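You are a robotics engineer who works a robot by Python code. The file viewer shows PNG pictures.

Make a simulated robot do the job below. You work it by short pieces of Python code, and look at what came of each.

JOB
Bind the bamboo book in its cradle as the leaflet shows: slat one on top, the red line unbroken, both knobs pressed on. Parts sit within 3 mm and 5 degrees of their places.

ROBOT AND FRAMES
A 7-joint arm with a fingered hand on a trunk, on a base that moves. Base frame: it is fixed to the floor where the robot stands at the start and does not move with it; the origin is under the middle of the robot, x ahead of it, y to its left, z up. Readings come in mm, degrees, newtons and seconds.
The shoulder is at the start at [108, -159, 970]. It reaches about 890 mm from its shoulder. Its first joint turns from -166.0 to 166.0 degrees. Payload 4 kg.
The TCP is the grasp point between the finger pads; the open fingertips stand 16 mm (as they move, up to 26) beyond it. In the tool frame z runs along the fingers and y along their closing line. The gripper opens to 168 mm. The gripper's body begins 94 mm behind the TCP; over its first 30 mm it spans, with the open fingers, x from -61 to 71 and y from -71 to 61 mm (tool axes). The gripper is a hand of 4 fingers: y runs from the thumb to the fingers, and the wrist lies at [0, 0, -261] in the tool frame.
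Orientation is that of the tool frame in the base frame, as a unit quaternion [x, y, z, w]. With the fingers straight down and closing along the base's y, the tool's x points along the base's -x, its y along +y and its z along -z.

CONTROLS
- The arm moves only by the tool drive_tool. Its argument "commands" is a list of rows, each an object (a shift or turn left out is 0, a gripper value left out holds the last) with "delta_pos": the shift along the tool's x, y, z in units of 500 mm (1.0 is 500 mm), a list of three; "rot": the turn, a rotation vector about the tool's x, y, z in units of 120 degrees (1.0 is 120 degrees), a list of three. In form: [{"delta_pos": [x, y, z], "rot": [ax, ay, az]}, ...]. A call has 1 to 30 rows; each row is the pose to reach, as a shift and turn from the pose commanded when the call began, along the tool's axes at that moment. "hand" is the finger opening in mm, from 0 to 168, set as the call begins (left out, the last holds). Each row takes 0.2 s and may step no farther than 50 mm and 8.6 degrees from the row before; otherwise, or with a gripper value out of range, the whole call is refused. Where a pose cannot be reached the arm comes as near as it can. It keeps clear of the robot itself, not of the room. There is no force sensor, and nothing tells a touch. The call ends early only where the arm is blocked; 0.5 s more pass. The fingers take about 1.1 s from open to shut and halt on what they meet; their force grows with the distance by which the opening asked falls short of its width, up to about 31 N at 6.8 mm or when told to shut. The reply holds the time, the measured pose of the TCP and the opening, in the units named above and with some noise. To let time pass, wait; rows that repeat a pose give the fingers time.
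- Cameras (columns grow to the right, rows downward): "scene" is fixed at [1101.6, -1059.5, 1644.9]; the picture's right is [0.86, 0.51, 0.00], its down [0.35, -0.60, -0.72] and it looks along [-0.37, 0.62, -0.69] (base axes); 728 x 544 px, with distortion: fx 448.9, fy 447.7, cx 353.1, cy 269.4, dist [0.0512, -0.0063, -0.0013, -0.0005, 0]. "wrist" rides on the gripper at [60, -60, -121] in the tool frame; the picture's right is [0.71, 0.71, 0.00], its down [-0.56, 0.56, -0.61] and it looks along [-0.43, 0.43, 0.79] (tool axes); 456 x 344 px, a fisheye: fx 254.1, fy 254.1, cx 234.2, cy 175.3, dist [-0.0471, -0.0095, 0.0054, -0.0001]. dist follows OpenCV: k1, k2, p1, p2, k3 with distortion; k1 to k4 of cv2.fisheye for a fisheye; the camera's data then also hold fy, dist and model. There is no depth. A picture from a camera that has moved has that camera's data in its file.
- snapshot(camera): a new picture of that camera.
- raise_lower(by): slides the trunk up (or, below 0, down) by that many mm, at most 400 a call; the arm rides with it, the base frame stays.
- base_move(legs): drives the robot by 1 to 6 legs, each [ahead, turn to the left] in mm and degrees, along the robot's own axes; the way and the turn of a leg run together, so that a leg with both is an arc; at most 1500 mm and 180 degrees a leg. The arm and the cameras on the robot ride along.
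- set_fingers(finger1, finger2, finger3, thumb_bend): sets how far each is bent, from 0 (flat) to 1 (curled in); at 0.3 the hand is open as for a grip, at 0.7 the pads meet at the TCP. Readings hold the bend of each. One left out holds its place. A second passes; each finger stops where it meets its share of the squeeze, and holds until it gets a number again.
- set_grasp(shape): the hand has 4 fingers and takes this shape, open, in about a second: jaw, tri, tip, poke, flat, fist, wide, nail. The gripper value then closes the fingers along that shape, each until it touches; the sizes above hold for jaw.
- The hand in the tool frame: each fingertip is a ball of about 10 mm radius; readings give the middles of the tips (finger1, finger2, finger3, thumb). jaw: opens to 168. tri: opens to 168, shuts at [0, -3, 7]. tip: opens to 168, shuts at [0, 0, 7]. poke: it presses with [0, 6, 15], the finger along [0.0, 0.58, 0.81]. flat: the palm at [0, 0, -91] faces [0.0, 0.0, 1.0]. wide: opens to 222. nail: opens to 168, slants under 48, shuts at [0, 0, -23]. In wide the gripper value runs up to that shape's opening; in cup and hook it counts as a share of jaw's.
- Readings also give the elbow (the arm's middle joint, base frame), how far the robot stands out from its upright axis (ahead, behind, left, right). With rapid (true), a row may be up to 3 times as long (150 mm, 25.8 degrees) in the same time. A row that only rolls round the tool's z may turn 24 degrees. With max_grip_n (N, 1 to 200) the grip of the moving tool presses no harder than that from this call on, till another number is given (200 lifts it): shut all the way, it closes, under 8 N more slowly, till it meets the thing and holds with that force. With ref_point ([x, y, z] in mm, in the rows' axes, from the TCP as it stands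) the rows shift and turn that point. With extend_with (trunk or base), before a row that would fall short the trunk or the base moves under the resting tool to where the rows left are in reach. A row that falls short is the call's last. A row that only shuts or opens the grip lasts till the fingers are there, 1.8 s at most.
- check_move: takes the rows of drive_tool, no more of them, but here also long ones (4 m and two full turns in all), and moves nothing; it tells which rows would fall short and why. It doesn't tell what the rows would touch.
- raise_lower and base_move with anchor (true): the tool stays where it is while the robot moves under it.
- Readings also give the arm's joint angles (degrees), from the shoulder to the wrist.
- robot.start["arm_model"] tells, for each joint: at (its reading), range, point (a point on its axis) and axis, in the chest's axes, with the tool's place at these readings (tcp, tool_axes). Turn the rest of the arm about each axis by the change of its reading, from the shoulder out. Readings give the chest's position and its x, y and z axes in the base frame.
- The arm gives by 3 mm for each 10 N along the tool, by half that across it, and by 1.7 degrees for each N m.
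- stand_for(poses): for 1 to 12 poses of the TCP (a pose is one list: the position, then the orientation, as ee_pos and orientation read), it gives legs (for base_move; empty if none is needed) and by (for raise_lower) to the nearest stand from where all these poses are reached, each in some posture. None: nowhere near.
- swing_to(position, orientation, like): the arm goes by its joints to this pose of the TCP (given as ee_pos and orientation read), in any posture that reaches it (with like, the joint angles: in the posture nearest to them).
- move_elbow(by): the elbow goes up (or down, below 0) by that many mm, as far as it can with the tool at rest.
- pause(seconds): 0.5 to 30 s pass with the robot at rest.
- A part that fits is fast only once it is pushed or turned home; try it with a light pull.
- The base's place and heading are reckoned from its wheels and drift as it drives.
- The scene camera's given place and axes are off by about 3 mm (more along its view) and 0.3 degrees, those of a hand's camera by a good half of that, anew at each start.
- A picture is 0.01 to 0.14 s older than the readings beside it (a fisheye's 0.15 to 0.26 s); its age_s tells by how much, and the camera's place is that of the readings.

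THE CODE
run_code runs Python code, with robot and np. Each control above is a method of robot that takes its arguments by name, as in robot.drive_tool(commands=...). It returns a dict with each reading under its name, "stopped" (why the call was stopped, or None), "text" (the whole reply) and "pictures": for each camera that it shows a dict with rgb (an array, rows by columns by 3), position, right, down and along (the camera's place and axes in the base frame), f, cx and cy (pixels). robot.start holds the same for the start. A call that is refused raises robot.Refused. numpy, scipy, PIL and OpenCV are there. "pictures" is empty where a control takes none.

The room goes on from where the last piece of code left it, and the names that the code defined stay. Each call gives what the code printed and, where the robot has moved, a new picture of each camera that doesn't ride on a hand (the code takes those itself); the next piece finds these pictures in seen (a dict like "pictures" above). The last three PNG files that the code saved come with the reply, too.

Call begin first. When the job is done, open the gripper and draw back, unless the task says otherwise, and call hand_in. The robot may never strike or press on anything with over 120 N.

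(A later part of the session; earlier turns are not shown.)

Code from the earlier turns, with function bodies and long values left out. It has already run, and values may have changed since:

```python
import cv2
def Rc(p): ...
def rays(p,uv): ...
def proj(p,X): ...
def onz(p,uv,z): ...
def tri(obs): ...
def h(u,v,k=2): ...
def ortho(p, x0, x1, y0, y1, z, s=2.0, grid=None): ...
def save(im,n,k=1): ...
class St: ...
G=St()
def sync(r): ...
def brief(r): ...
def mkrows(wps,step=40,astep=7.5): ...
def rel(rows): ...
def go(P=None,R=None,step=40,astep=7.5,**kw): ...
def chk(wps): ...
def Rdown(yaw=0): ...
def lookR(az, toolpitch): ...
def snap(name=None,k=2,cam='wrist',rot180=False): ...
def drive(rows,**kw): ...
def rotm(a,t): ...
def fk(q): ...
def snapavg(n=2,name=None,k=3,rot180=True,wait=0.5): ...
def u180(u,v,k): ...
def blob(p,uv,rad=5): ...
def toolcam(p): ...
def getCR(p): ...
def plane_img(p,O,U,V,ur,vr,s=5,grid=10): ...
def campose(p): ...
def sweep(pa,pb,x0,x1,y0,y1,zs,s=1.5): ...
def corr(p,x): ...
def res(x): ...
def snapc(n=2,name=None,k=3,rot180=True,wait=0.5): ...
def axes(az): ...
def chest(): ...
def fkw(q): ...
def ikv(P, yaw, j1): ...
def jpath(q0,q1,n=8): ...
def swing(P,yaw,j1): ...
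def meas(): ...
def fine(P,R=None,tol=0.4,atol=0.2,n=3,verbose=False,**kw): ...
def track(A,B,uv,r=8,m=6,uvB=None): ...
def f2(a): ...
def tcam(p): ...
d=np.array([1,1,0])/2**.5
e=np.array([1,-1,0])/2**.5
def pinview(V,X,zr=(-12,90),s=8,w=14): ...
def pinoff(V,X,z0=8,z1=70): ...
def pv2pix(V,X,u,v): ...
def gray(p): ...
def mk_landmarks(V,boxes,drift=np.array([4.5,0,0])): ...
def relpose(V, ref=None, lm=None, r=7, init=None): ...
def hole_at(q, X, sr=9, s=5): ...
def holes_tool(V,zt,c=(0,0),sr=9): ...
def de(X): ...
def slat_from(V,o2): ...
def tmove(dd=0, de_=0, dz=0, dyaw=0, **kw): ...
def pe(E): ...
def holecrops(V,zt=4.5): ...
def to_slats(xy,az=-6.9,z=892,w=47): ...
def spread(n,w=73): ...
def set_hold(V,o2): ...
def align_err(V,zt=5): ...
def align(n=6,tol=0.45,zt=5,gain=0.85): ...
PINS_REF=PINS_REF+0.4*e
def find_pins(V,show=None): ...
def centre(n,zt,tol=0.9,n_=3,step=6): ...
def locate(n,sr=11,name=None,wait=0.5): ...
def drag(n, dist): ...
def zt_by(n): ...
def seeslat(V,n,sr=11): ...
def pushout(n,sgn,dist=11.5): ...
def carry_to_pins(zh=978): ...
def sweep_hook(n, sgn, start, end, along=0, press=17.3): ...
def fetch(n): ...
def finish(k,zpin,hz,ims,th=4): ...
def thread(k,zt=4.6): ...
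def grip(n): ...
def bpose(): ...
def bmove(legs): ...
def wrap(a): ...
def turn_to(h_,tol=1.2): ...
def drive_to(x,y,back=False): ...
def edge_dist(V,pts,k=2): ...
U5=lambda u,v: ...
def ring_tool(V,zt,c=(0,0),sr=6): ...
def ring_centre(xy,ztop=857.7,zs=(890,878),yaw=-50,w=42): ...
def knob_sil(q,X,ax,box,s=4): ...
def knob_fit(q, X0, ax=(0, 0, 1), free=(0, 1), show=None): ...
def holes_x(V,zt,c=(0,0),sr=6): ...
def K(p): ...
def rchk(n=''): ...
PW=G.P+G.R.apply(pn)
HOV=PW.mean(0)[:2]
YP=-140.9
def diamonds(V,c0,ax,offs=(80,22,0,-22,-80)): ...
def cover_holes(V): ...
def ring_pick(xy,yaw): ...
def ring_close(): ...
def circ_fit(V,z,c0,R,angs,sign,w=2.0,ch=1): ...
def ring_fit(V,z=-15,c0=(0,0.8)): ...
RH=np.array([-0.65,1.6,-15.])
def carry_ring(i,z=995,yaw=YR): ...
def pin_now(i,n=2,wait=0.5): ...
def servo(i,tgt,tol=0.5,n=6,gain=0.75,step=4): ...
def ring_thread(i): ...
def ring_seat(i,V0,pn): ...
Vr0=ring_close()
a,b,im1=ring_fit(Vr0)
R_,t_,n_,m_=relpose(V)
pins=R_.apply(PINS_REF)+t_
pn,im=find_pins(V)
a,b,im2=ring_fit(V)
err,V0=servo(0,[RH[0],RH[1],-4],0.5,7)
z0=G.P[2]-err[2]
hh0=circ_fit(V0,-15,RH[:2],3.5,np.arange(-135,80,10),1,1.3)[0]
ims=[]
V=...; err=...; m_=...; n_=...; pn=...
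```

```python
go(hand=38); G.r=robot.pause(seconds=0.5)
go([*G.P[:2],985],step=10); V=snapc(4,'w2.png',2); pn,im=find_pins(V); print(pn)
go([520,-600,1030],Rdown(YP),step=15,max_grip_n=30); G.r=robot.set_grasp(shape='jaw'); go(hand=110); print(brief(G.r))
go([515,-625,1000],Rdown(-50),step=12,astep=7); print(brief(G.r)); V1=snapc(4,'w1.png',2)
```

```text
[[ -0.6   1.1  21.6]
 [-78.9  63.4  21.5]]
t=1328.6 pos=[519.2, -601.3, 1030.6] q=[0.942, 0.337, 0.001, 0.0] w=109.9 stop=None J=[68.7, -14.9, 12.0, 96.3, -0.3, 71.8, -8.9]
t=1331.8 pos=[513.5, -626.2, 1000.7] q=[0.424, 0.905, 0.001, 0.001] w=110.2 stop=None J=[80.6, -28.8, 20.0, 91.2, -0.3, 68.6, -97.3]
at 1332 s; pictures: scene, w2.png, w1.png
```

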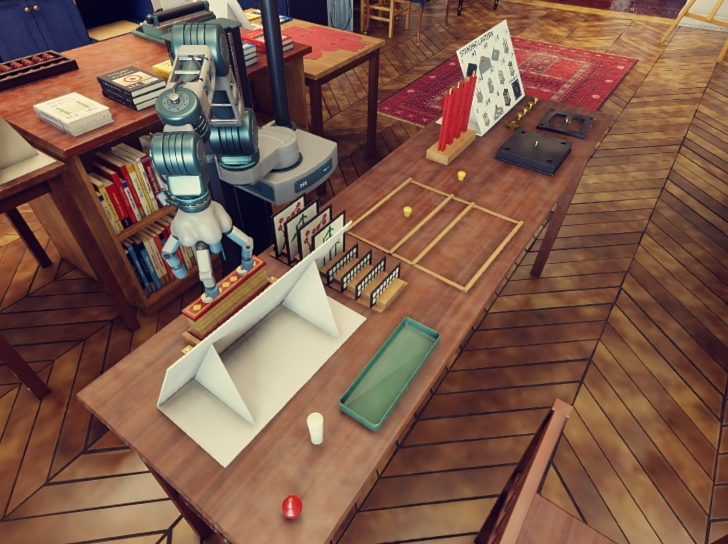

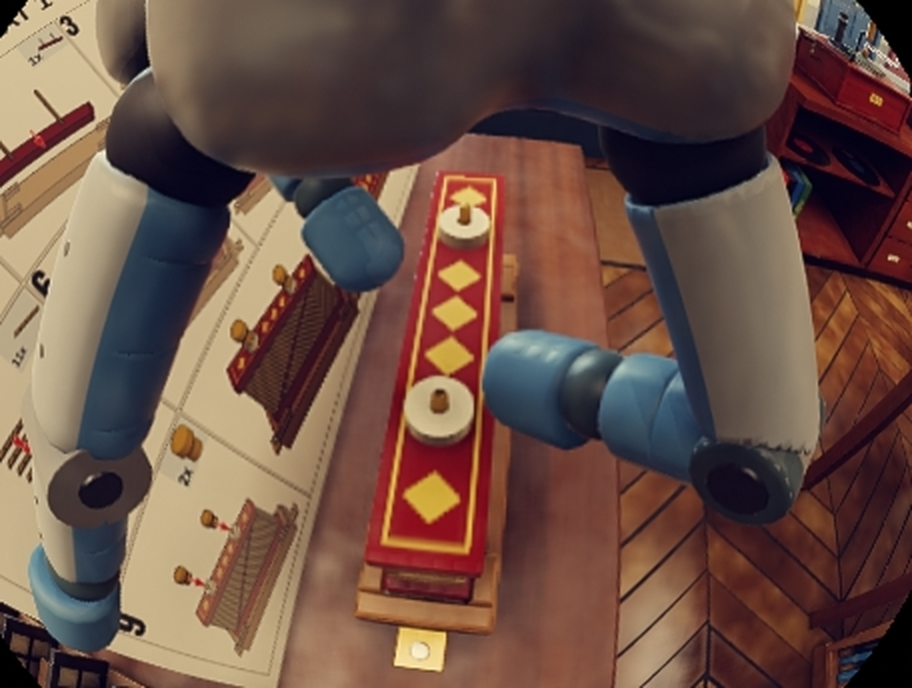

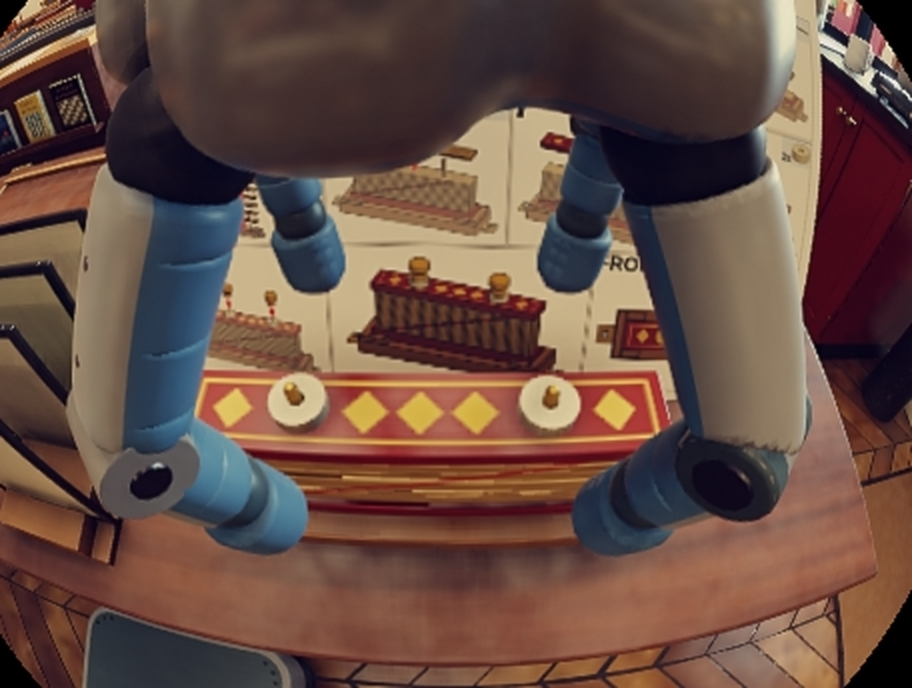

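```python
def knob_pick(xy,yaw):
    go([*xy,920],Rdown(yaw),step=15,hand=44); V=snapc(2); X,f_,I=knob_fit(V,[*xy,850]); print(X,f_); ims=[I]
    P=X[:2]-(V['tcp'][0]-G.P)[:2]
    go([*P,892],step=8); V=snapc(2); X,f_,I=knob_fit(V,X); print(X,f_,V['tcp'][0]); ims.append(I)
    P=X[:2]-(V['tcp'][0]-G.P)[:2]; off=(V['tcp'][0][2]+V['ee'][0][2]-1)/2-G.P[2]
    go([*P,872-off],step=4); V=snapc(3,'w1.png',2); X,f_,I=knob_fit(V,X); print(X,f_,V['tcp'][0],V['ee'][0]); ims.append(I); save(np.hstack(ims),'o.png')
    return V
drive(mkrows([([520,-600,1030],None),([525,-540,1048],None),([540,-380,1050],None),([650,-190,1040],None),([712,-75,970],None)],35,7.5),hand=44); print(G.ok,brief(G.r))
Vk=knob_pick((712,-75),-50)
```

```text
True t=1336.9 pos=[708.7, -73.1, 967.1] q=[0.423, 0.906, -0.001, -0.002] w=44.5 stop=None J=[25.1, -56.0, 3.4, 120.4, 0.0, 56.4, -14.8]
[715.1 -73.4 850. ] 89.44430380973378
[716.7 -73.4 850. ] 159.96846485412763 [716.3 -72.7 891.1]
[715.7 -73.5 850. ] 260.12594792384596 [715.6 -74.6 873.1] [715.1 -73.6 872.4]
at 1342 s; pictures: scene, w1.png, o.png
```

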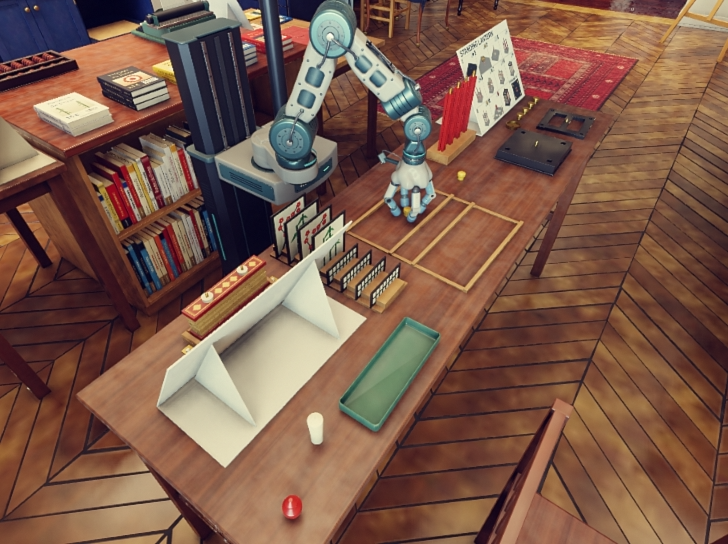

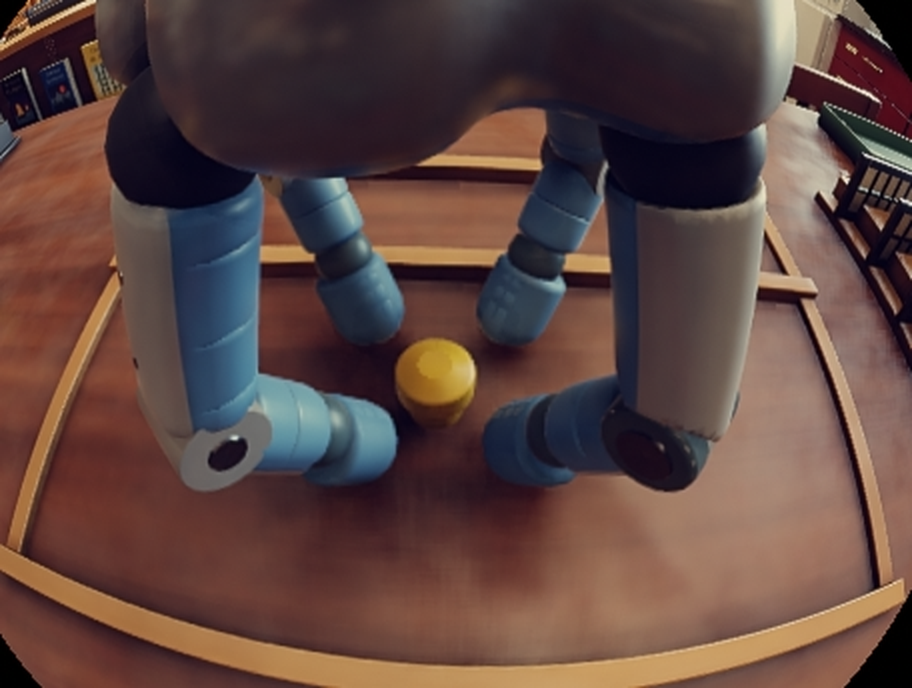

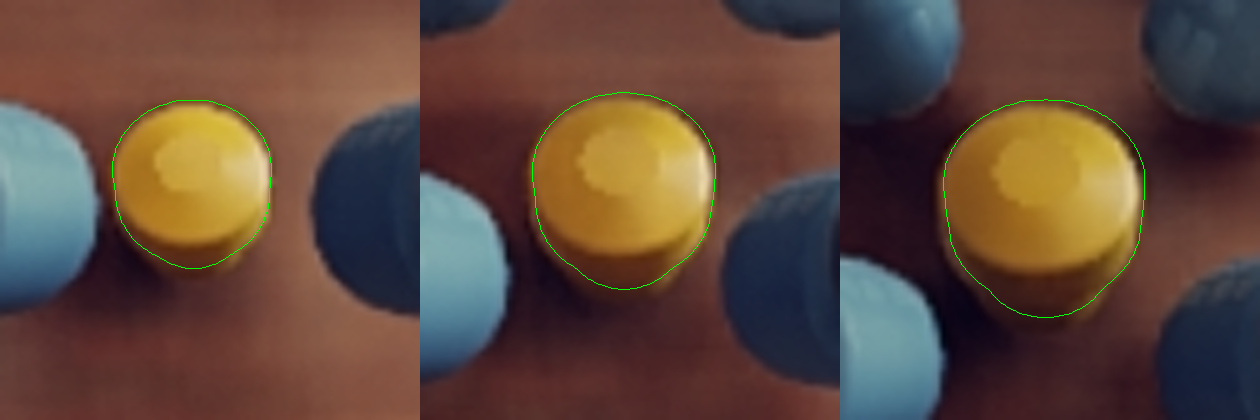

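```python
def knob_rim(V,z=3.0,c0=(0.5,0)):
    a=circ_fit(V,z,c0,12,np.r_[np.arange(-150,-28,5),np.arange(50,132,5),np.arange(-20,12,5),np.arange(170,202,5)],-1,2.2)
    im=plane_img(tcam(V),[0,0,z],-d,e,(-17,17),(-17,25),12,5).copy(); im=np.clip(255*(im/255.)**0.6,0,255).astype(np.uint8)
    x=a[0]; X=np.array([x[0],x[1],0]); cv2.circle(im,(int((17-X@d)*12),int((17+X@e)*12)),int(x[2]*12),(0,255,0),1)
    return X,a,im
X,a,im0=knob_rim(Vk,3.0,(2,0)); print(de(X),a)
go(G.P+G.R.apply([X[0]*0.9,X[1]*0.9,0.6]),step=2); Vk=snapc(3); X,a,im1=knob_rim(Vk); print(de(X),a,Vk['tcp'][0],Vk['ee'][0])
go(hand=0,max_grip_n=15); G.r=robot.pause(seconds=0.5); print(brief(G.r),G.r['fingertips'])
go(G.P+[0,0,20],step=5); Vk1=snapc(3,'w1.png',2); X,a,im2=knob_rim(Vk1); print(de(X),a)
save(np.hstack([im0,im1,im2]),'o.png')
```

```text
[[1.71, 1.57, 0.0]] (array([ 2.3,  0.1, 11.7]), np.float64(0.05999078039818251), 56)
[[-0.39, -0.49, 0.0]] (array([-0.6,  0.1, 11.8]), np.float64(0.09265755537570808), 56) [714.7 -72.9 872.4] [714.5 -71.6 871.7]
t=1345.3 pos=[714.5, -71.7, 871.7] q=[0.424, 0.906, 0.001, 0.0] w=19.0 stop=None J=[24.5, -55.2, 16.8, 125.9, -0.1, 37.4, -15.2] [[19.1, -0.4, 5.9], [0.1, 19.8, 6.1], [-17.2, 0.1, 6.8], [-0.3, -17.2, 6.4]]
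[[2.22, -2.8, 0.0]] (array([-0.4,  3.6, 11.8]), np.float64(0.16704476757390108), 54)
at 1347 s; pictures: scene, w1.png, o.png
```

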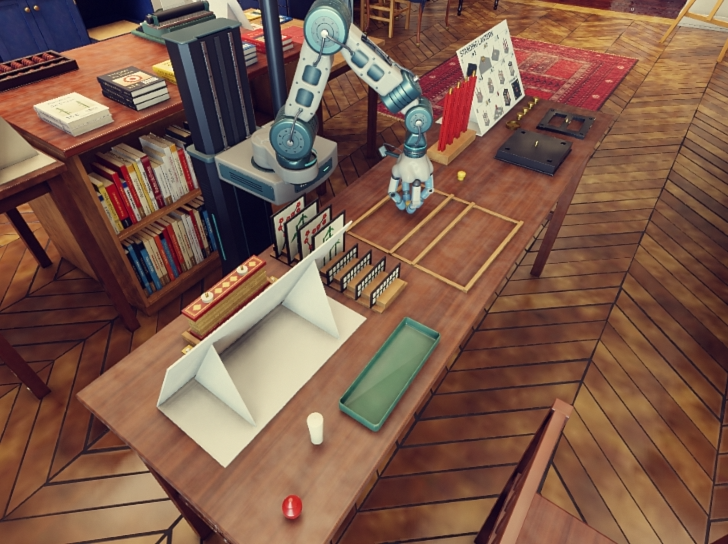

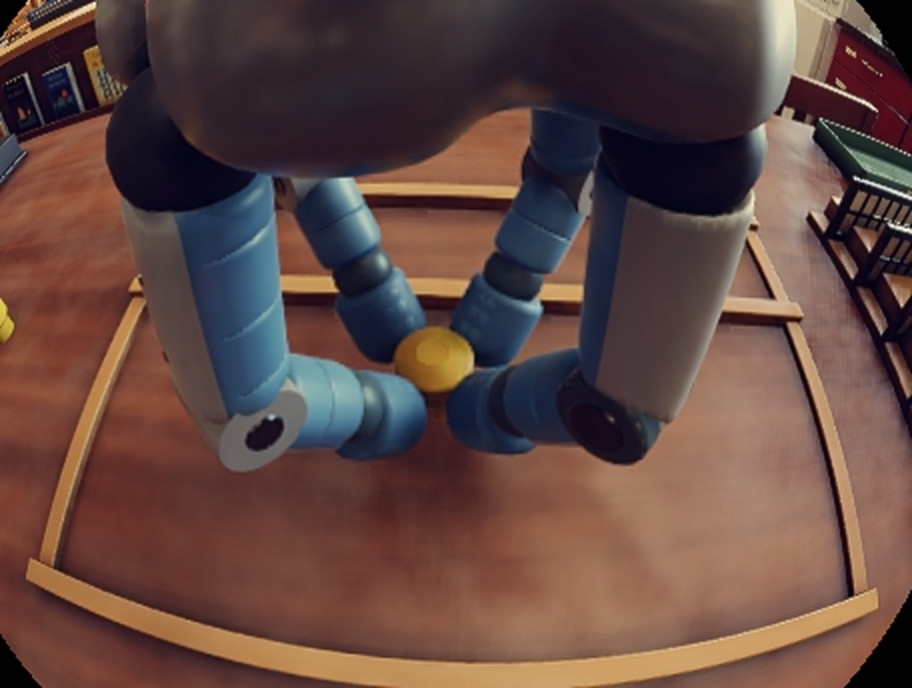

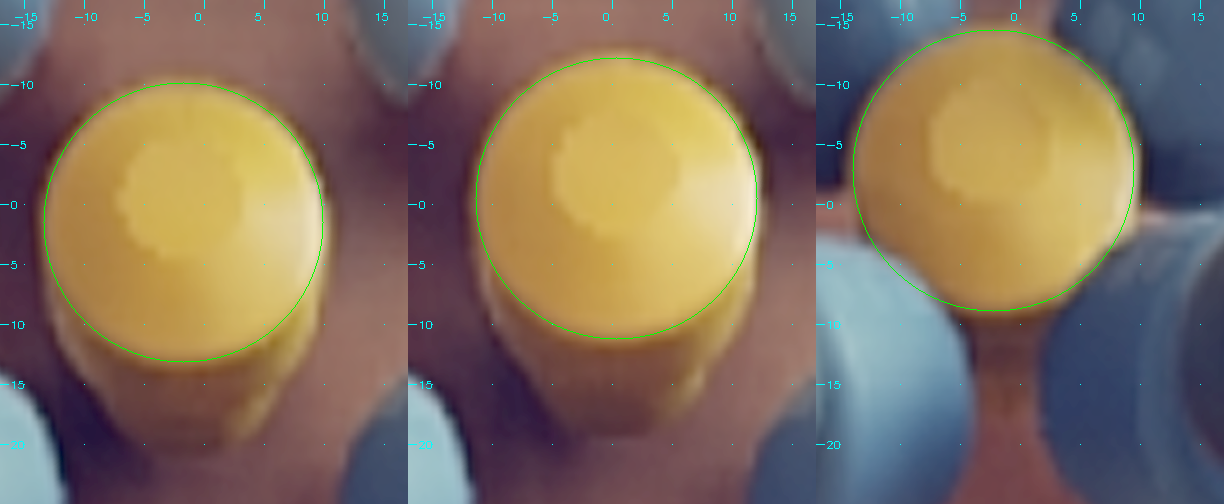

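```python
def knob_prof(V,X,z=3.0):
    q=tcam(V); out=[]
    for u,w_ in ((d,e),(e,d)):
        im=plane_img(q,[X[0],X[1],z],u,w_,(-18,24),(-1.5,1.5),10,None).astype(float); out.append(im.mean(0))
    return out
import matplotlib
```

```text
Traceback (most recent call last):
  File "code176", line 6, in <module>
    import matplotlib
ModuleNotFoundError: No module named 'matplotlib'
at 1347 s; pictures: none, as the robot has not moved
```

```python
def edge(pr,x0,sign,w=1.6):
    xs=np.arange(-18,24,0.1)[:len(pr)]; lin=(pr/255.)**2.2
    res=[]
    for ch in (lin[:,0],lin[:,0]-lin[:,2],pr[:,0]-pr[:,2],pr[:,1]-pr[:,2]):
        g=np.clip(sign*np.gradient(ch),0,None)*(np.abs(xs-x0)<w); g=g**2; res.append((g*xs).sum()/(g.sum()+1e-12))
    return np.array(res)
for Vx,c0 in ((Vk,(0,0)),(Vk1,(0,3))):
    X,a,_=knob_rim(Vx,3.0,c0); pd,pe_=knob_prof(Vx,X)
    l,r_=edge(pd,12,-1),edge(pd,-12,1); n_,f_=edge(pe_,12,-1),edge(pe_,-12,1)
    print(de(X),f2(a[0]),'lat dia',f2(l-r_),'ctr',f2((l+r_)/2),'e dia',f2(n_-f_),'ctr',f2((n_+f_)/2),'foot',f2(edge(pe_,20,1,2.5)),f2(edge(pe_,20,-1,2.5)))
a=np.hstack([cv2.resize(Vx['rgb'][::-1,::-1][130:250,150:290],None,fx=5,fy=5,interpolation=cv2.INTER_CUBIC) for Vx in (Vk,Vk1)]); save(np.clip(255*(a/255.)**0.6,0,255).astype(np.uint8),'o.png')
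```

```text
[[-0.38, -0.49, 0.0]] [-0.61, 0.08, 11.8] lat dia [23.15, 23.12, 23.46, 23.53] ctr [-0.03, -0.05, 0.02, -0.06] e dia [23.38, 23.31, 23.68, 23.55] ctr [-0.17, -0.14, 0.03, -0.03] foot [20.0, 20.1, 21.4, 21.53] [18.8, 18.31, 18.17, 18.96]
[[2.21, -2.82, 0.0]] [-0.43, 3.56, 11.76] lat dia [23.37, 23.22, 23.77, 23.71] ctr [-0.11, -0.07, 0.01, -0.01] e dia [23.27, 23.2, 23.66, 23.54] ctr [-0.15, -0.14, -0.03, -0.07] foot [19.54, 18.99, 18.16, 18.29] [21.92, 21.79, 21.34, 20.81]
at 1347 s; pictures: o.png
```

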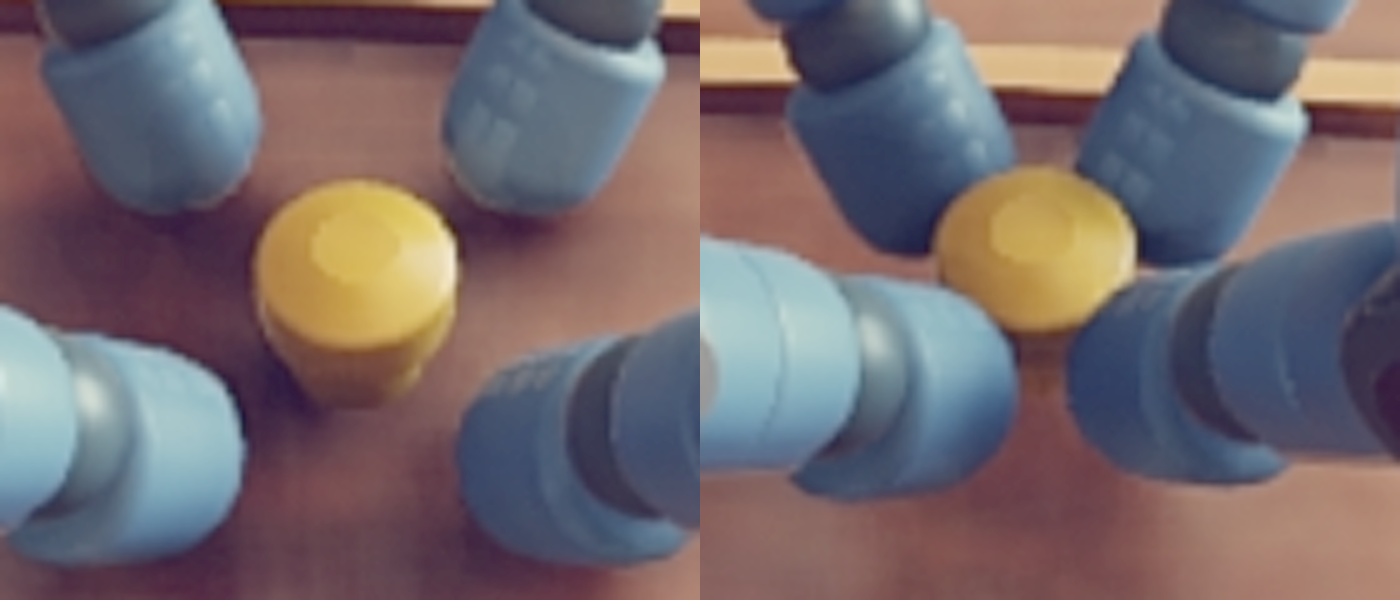

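```python
def carry_knob(i,z=1010):
    P=G.P.copy(); T=PW[i][:2]
    wp=[([P[0],P[1],950],None)]
    if P[1]>0: wp+=[([730,0,1000],None)]
    wp+=[([650,-190,1050],Rdown(-60)),([537,-380,1058],Rdown(-95)),([525,-560,1050],Rdown(YP)),([*T,1030],None),([*T,z],None)]
    return drive(mkrows(wp,26,6))
carry_knob(1); print(G.ok,brief(G.r))
V=snapc(4,'w1.png',2); R_,t_,n_,m_=relpose(V); pins=R_.apply(PINS_REF)+t_; print(de(pins),n_,m_,np.degrees(R_.as_rotvec()))
pn,im=find_pins(V); X,a,im2=knob_rim(V,3.0,(0,3)); print(de(X),a); save(np.hstack([cv2.resize(im,(252,504)),im2]),'o.png',1.5)
```

```text
True t=1354.4 pos=[521.7, -672.0, 1009.4] q=[0.942, 0.335, -0.002, 0.002] w=19.5 stop=None J=[71.1, -14.1, 26.9, 79.2, 0.9, 73.8, -13.1]
[[-0.12, 101.79, 45.96], [0.18, 1.64, 46.52]] 54 0.1040290516024669 [ 0.1  0.3 -0.1]
[[2.48, -3.32, 0.0]] (array([-0.6,  4.1, 11.7]), np.float64(0.17074871773007771), 56)
at 1355 s; pictures: scene, w1.png, o.png
```

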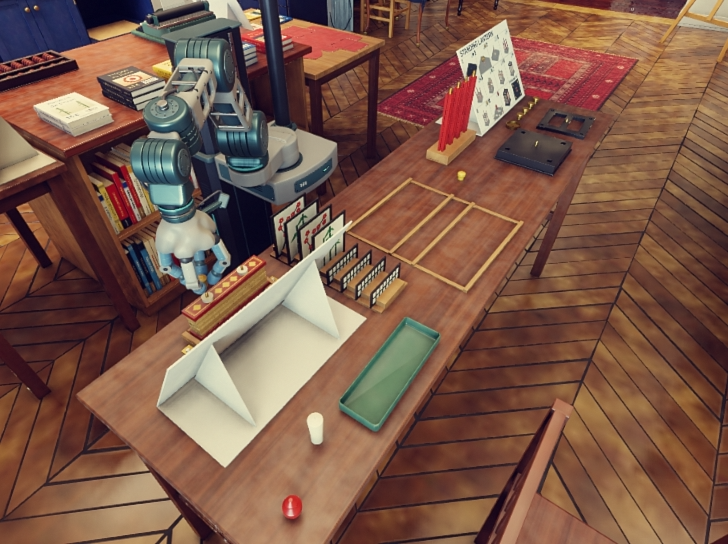

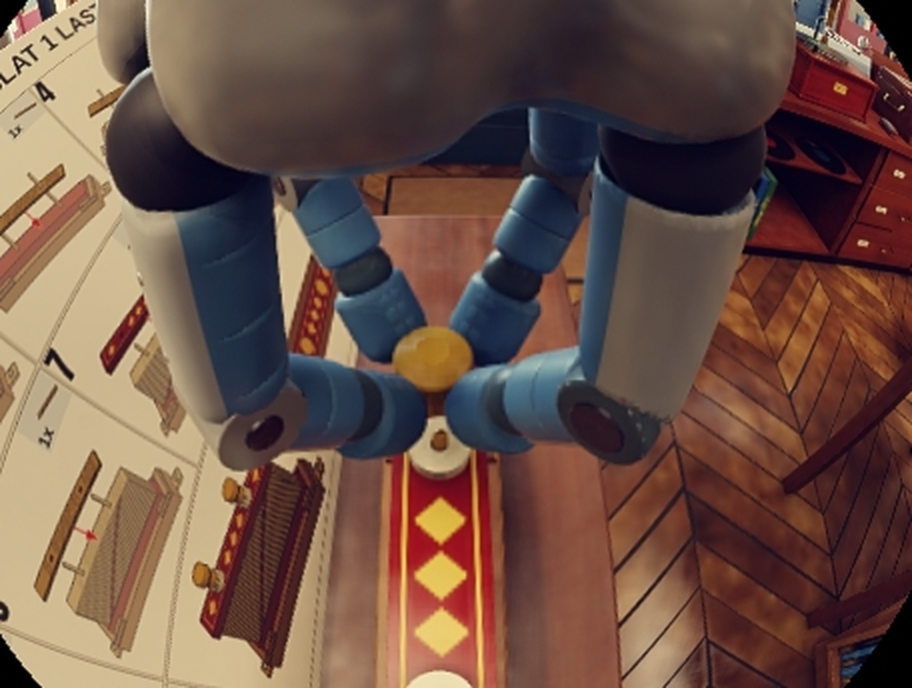

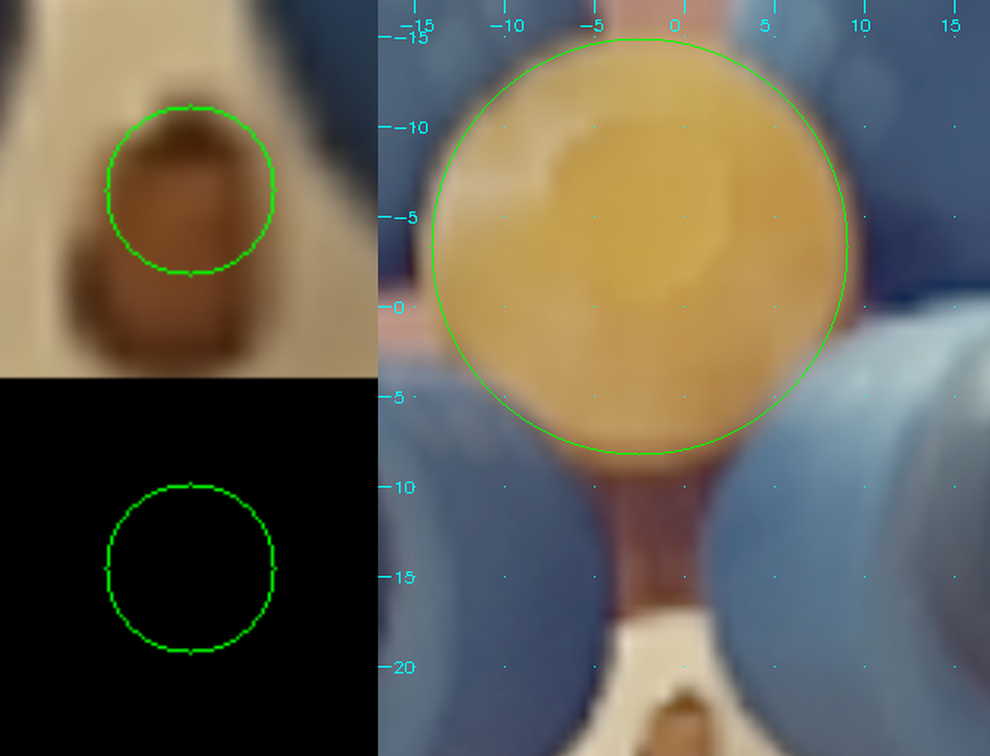

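```python
KT=d*2.2+e*-1.8
err,V=servo(1,[KT[0],KT[1],33],1.0,3)
X,a,im=knob_rim(V,3.0,(0,3)); print(de(X)); ims=[im]
err,V0=servo(1,[KT[0],KT[1],24.3],0.5,7); assert np.hypot(*err[:2])<1.0
X0,a,im=knob_rim(V0,3.0,(0,3)); print(de(X0)); ims.append(im)
z0=G.P[2]-err[2]
for dz in (4.5,7,9.5):
    go([*G.P[:2],z0-dz],step=2); pn,V,n_,m_=pin_now(1,2); X,a,im=knob_rim(V,3.0,(0,3)); ims.append(im); print(' down',dz,'pin',de(pn),'aim z',24.3-dz,n_,'rim',de(X),f2(V['ee'][0]-G.P))
    if pn[2]-(24.3-dz)>2.5 or np.abs(X-X0).max()>1.5: print('resists'); break
save(np.hstack(ims),'o.png',0.75); save(V['rgb'][::-1,::-1].copy(),'w1.png',2)
```

```text
pin-target [0.96, -3.77, 13.61] 55 0.1
  pin-target [-0.31, -1.01, 0.16] 53 0.12
  pin-target [-0.34, -0.13, -0.05] 53 0.09
[[2.51, -3.36, 0.0]]
  pin-target [-0.36, -0.15, 8.67] 53 0.11
  pin-target [0.62, 0.31, 0.51] 50 0.11
  pin-target [0.58, 0.3, 0.61] 50 0.11
  pin-target [-0.16, -1.04, 0.4] 52 0.12
  pin-target [-0.18, -0.05, -0.74] 50 0.12
[[2.46, -3.17, 0.0]]
 down 4.5 pin [[1.47, -1.86, 20.62]] aim z 19.8 51 rim [[2.45, -3.18, 0.0]] [0.03, -0.88, -0.56]
 down 7 pin [[1.53, -1.48, 18.6]] aim z 17.3 50 rim [[2.47, -3.24, 0.0]] [0.23, -0.48, 1.14]
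 down 9.5 pin [[1.67, -1.84, 15.24]] aim z 14.8 51 rim [[2.44, -3.41, 0.0]] [-0.27, -1.88, -0.96]
at 1368 s; pictures: scene, o.png, w1.png
```

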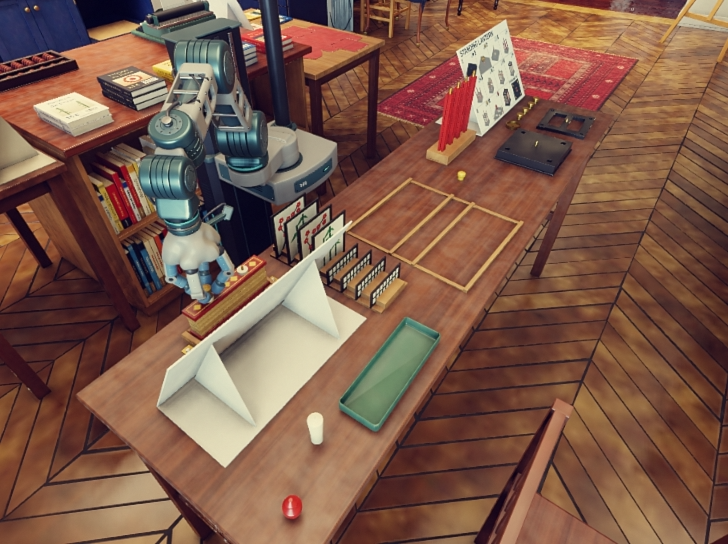

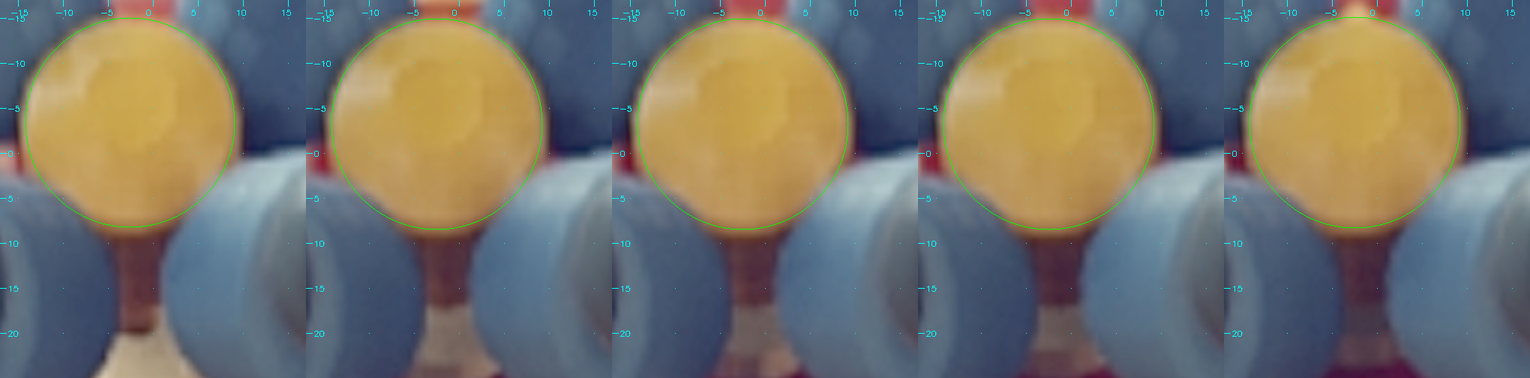

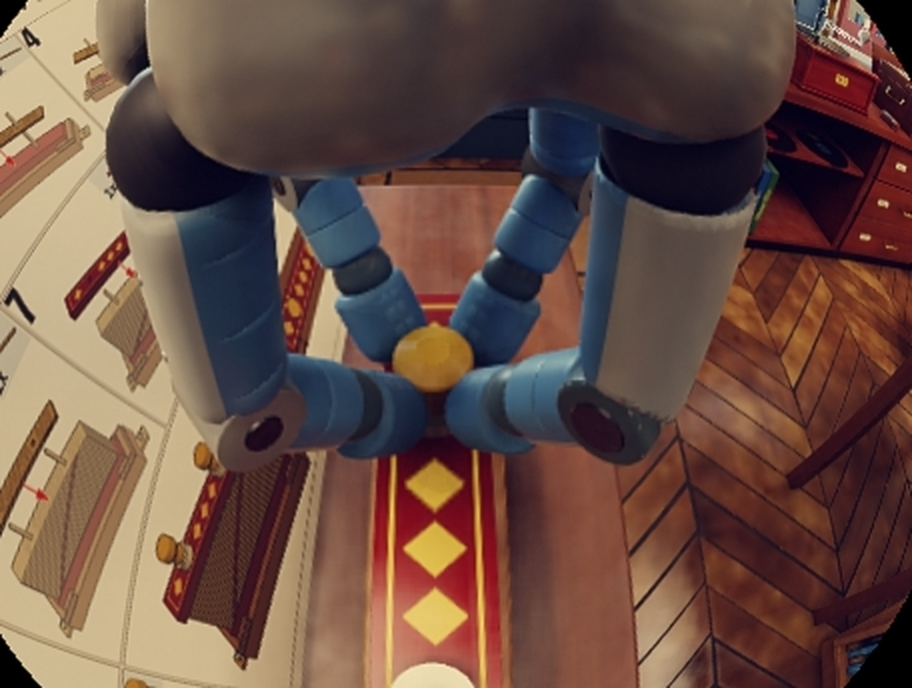

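```python
ims=[]
for dz in (11,12.5,14,15.5,17,18.5,20):
    go([*G.P[:2],z0-dz],step=2); pn,V,n_,m_=pin_now(1,2); X,a,im=knob_rim(V,3.0,(0,3.5)); ims.append(im); print(' down',dz,'pin',de(pn),'lag',f2(pn[2]-(24.3-dz)),n_,'rim',de(X),f2(a[0][2]),f2(V['ee'][0]-G.P))
    if pn[2]-(24.3-dz)>5.5 or np.abs(X-X0).max()>2.0: print('resists'); break
save(np.hstack(ims),'o.png',0.6); save(V['rgb'][::-1,::-1].copy(),'w1.png',2); print(G.r['fingertips'])
```

```text
down 11 pin [[2.03, -1.94, 13.72]] lag 0.42 50 rim [[2.48, -3.52, 0.0]] 11.67 [-0.17, -1.48, -1.46]
 down 12.5 pin [[1.68, -2.01, 12.77]] lag 0.97 48 rim [[2.5, -3.61, 0.0]] 11.69 [-0.37, -1.48, -0.16]
 down 14 pin [[1.65, -1.93, 12.72]] lag 2.42 48 rim [[2.49, -3.58, 0.0]] 11.7 [-0.27, -1.58, 1.24]
 down 15.5 pin [[2.13, -1.94, 13.18]] lag 4.38 48 rim [[2.49, -3.8, 0.0]] 11.68 [0.23, -0.48, 3.74]
 down 17 pin [[2.08, -1.88, 13.12]] lag 5.82 48 rim [[2.52, -3.77, 0.0]] 11.72 [0.33, -0.58, 5.14]
resists
[[19.3, -0.8, 4.9], [0.1, 19.8, 6.1], [-16.8, 0.0, 6.0], [0.4, -16.1, 5.4]]
at 1374 s; pictures: scene, o.png, w1.png
```

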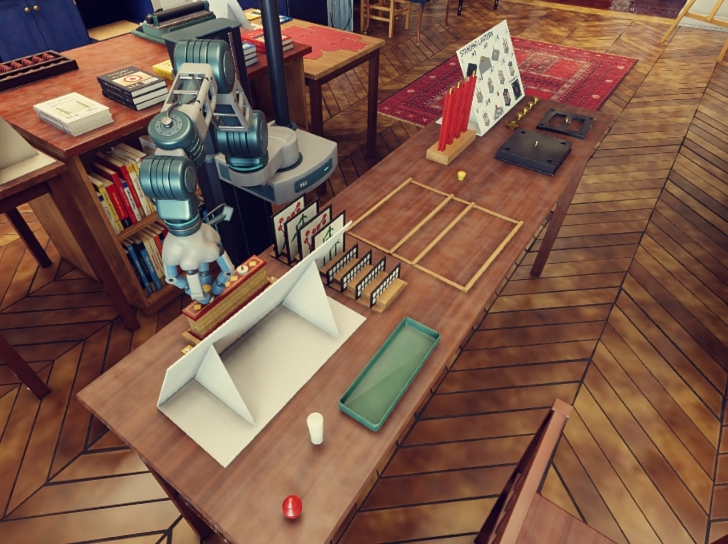

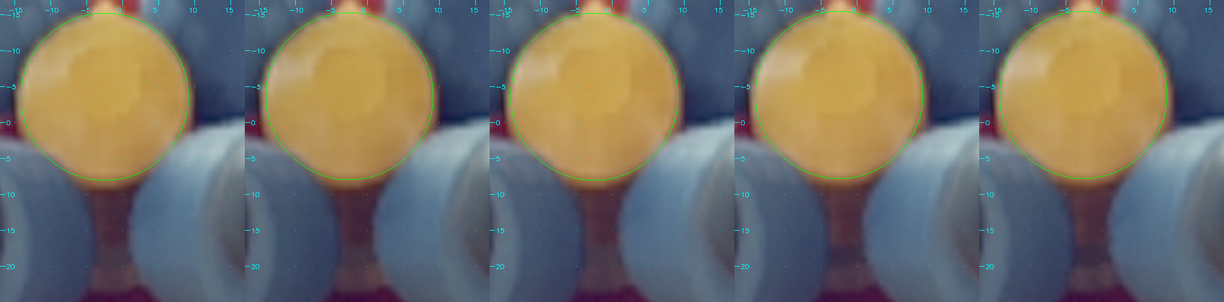

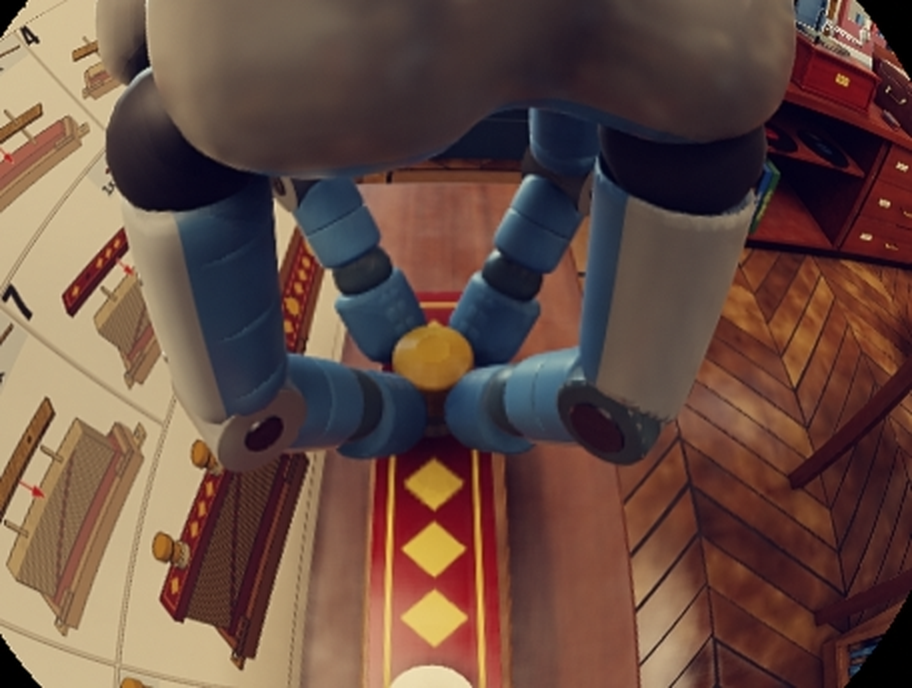

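```python
def cover_rel(V,offs):
    R_,t_,n_,m_=relpose(V); pins=R_.apply(PINS_REF)+t_; c=pins.mean(0); ax=(pins[0]-pins[1])/100
    D,ar=diamonds(V,c+[0,0,16.8],ax,offs); return (D-c-np.outer(offs,ax))[:,:2]@np.array([d[:2],e[:2]]).T
for dz in (18.5,20):
    go([*G.P[:2],z0-dz],step=2); pn,V,n_,m_=pin_now(1,2); X,a,im=knob_rim(V,3.0,(0,3.5)); print(' down',dz,'pin',de(pn),'lag',f2(pn[2]-(24.3-dz)),n_,'rim',de(X),f2(a[0][2]),f2(cover_rel(V,(22,0,-22)).ravel()))
    if np.abs(X-X0).max()>2.0: break
ims=[]
for dz in (12,10.5,9.3,8.3):
    go([*G.P[:2],z0-dz],step=2); pn,V,n_,m_=pin_now(1,2); X,a,im=knob_rim(V,3.0,(0,3.5)); ims.append(im); print(' up',dz,'pin',de(pn),'lag',f2(pn[2]-(24.3-dz)),n_,'rim',de(X),f2(cover_rel(V,(22,0,-22)).ravel()))
    if pn[2]>14.8: break
save(np.hstack(ims),'o.png',0.75); save(V['rgb'][::-1,::-1].copy(),'w1.png',2); print(G.r['fingertips'])
```

```text
down 18.5 pin [[1.93, -1.78, 12.79]] lag 6.99 48 rim [[2.52, -3.91, 0.0]] 11.77 [0.3, 0.5, 0.33, 0.69, 0.45, 1.04]
 down 20 pin [[1.92, -1.71, 12.72]] lag 8.42 49 rim [[2.5, -3.96, 0.0]] 11.82 [0.26, 0.47, 0.3, 0.65, 0.44, 1.0]
 up 12 pin [[1.99, -1.79, 13.43]] lag 1.13 48 rim [[2.46, -3.5, 0.0]] [0.31, 0.41, 0.36, 0.59, 0.46, 0.95]
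 up 10.5 pin [[1.98, -1.74, 13.58]] lag -0.22 49 rim [[2.46, -3.37, 0.0]] [0.33, 0.39, 0.36, 0.57, 0.49, 0.93]
 up 9.3 pin [[2.63, -2.22, 14.6]] lag -0.4 52 rim [[2.48, -3.23, 0.0]] [-0.05, 0.72, -0.09, 0.79, -0.03, 1.02]
 up 8.3 pin [[1.64, -2.38, 15.74]] lag -0.26 51 rim [[2.48, -3.25, 0.0]] [0.51, 0.69, 0.64, 0.62, 0.81, 0.65]
[[19.3, -0.8, 4.9], [0.1, 19.8, 6.1], [-16.8, 0.0, 6.0], [0.4, -16.1, 5.4]]
at 1382 s; pictures: scene, o.png, w1.png
```

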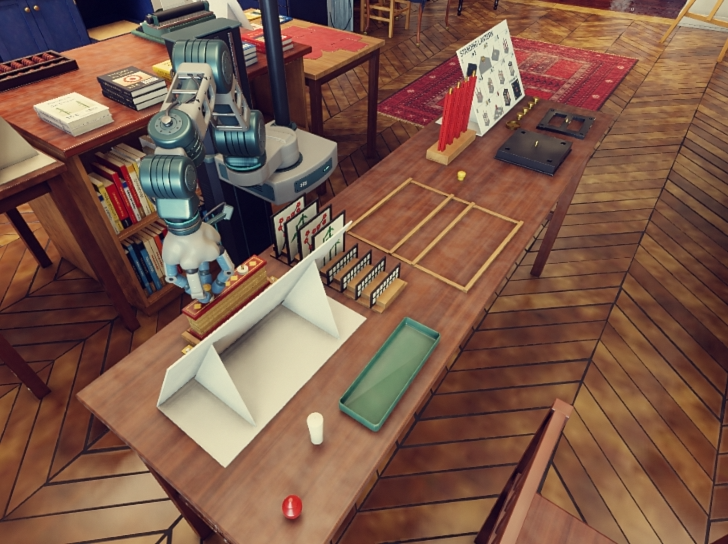

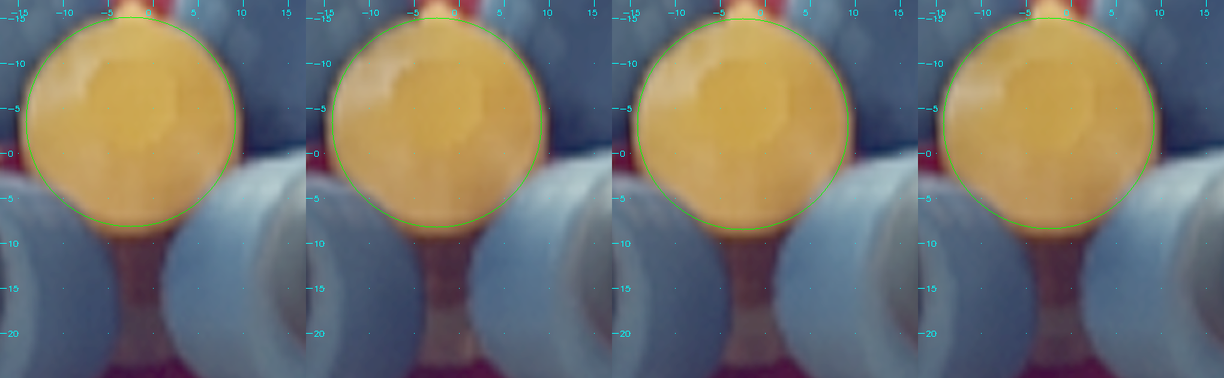

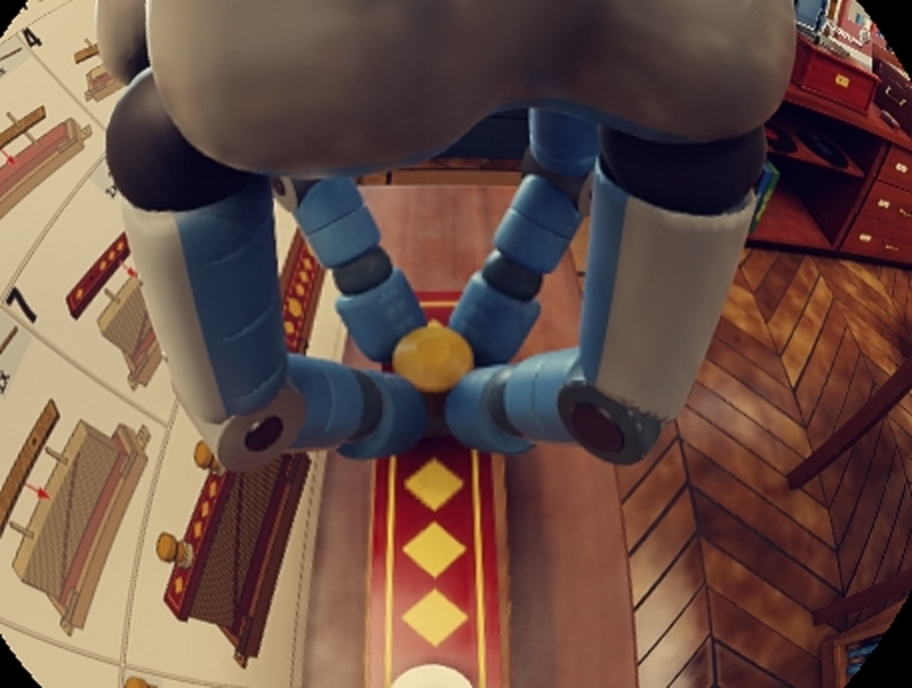

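```python
Vup=V; pu=pn.copy()
go([*G.P[:2],z0-12],step=1.5); pn,Vdn,n_,m_=pin_now(1,3); print(de(pu),de(pn))
def liftcheck(Vdn,Vup,feats):
    Rd,td,_,_=relpose(Vdn); Ru,tu,_,_=relpose(Vup); q=tcam(Vdn); zc=(Rd.apply(PINS_REF)+td)[:,2].mean()+16.8
    for uv in feats:
        u=u180(*uv,2); X=onz(q,[u],zc)[0]; Xs=Ru.apply(Rd.inv().apply(X-td))+tu
        print(uv,'seen shift',f2(track(Vdn,Vup,u,6,4)),'if left behind',f2(proj(q,Xs)[0]-np.array(u)))
liftcheck(Vdn,Vup,[(436,302),(434,483),(435,549),(435,617)])
```

```text
[[1.64, -2.38, 15.74]] [[2.25, -1.56, 13.41]]
(436, 302) seen shift [-0.27, 0.53] if left behind [-0.83, -1.14]
(434, 483) seen shift [-0.08, 0.01] if left behind [-0.99, -0.11]
(435, 549) seen shift [-0.26, -0.46] if left behind [-1.01, 0.39]
(435, 617) seen shift [-0.54, -0.2] if left behind [-1.02, 0.92]
at 1384 s; pictures: scene
```

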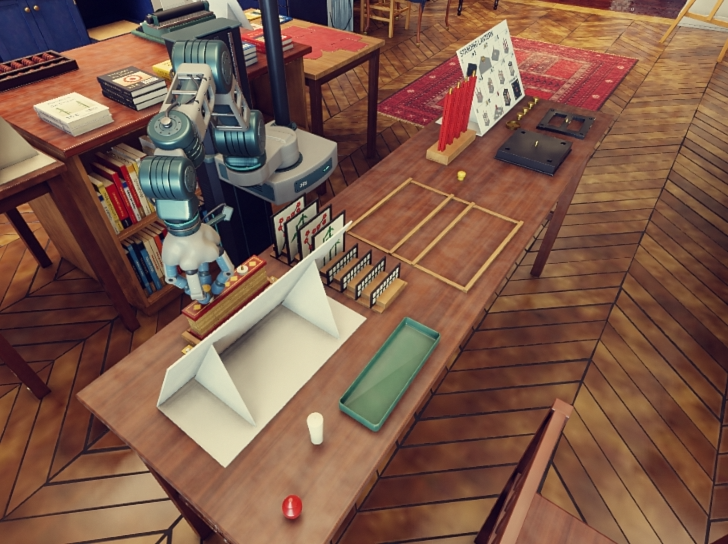

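```python
go([*G.P[:2],z0-14.5],step=2); go([*G.P[:2],z0-11.5],step=2); go(hand=46); G.r=robot.pause(seconds=0.5); Vs=snapc(3,'w1.png',2); R_,t_,n_,m_=relpose(Vs); print(de(R_.apply(PINS_REF)+t_),knob_rim(Vs,3.0,(0,3))[:2])
go([*G.P[:2],1005],step=10); go([*HOV,1003],step=15); V=snapc(3,'w2.png',2); pn,im=find_pins(V); print(de(pn)); save(im,'o.png',2)
```

```text
[[2.1, 98.55, 12.62], [2.37, -1.6, 13.17]] (array([-0.7,  4.3,  0. ]), (array([-0.7,  4.3, 12. ]), np.float64(0.16137118556927454), 56))
[[-0.92, 50.22, 38.57], [-0.58, -49.92, 39.26]]
at 1391 s; pictures: scene, w1.png, w2.png, o.png
```

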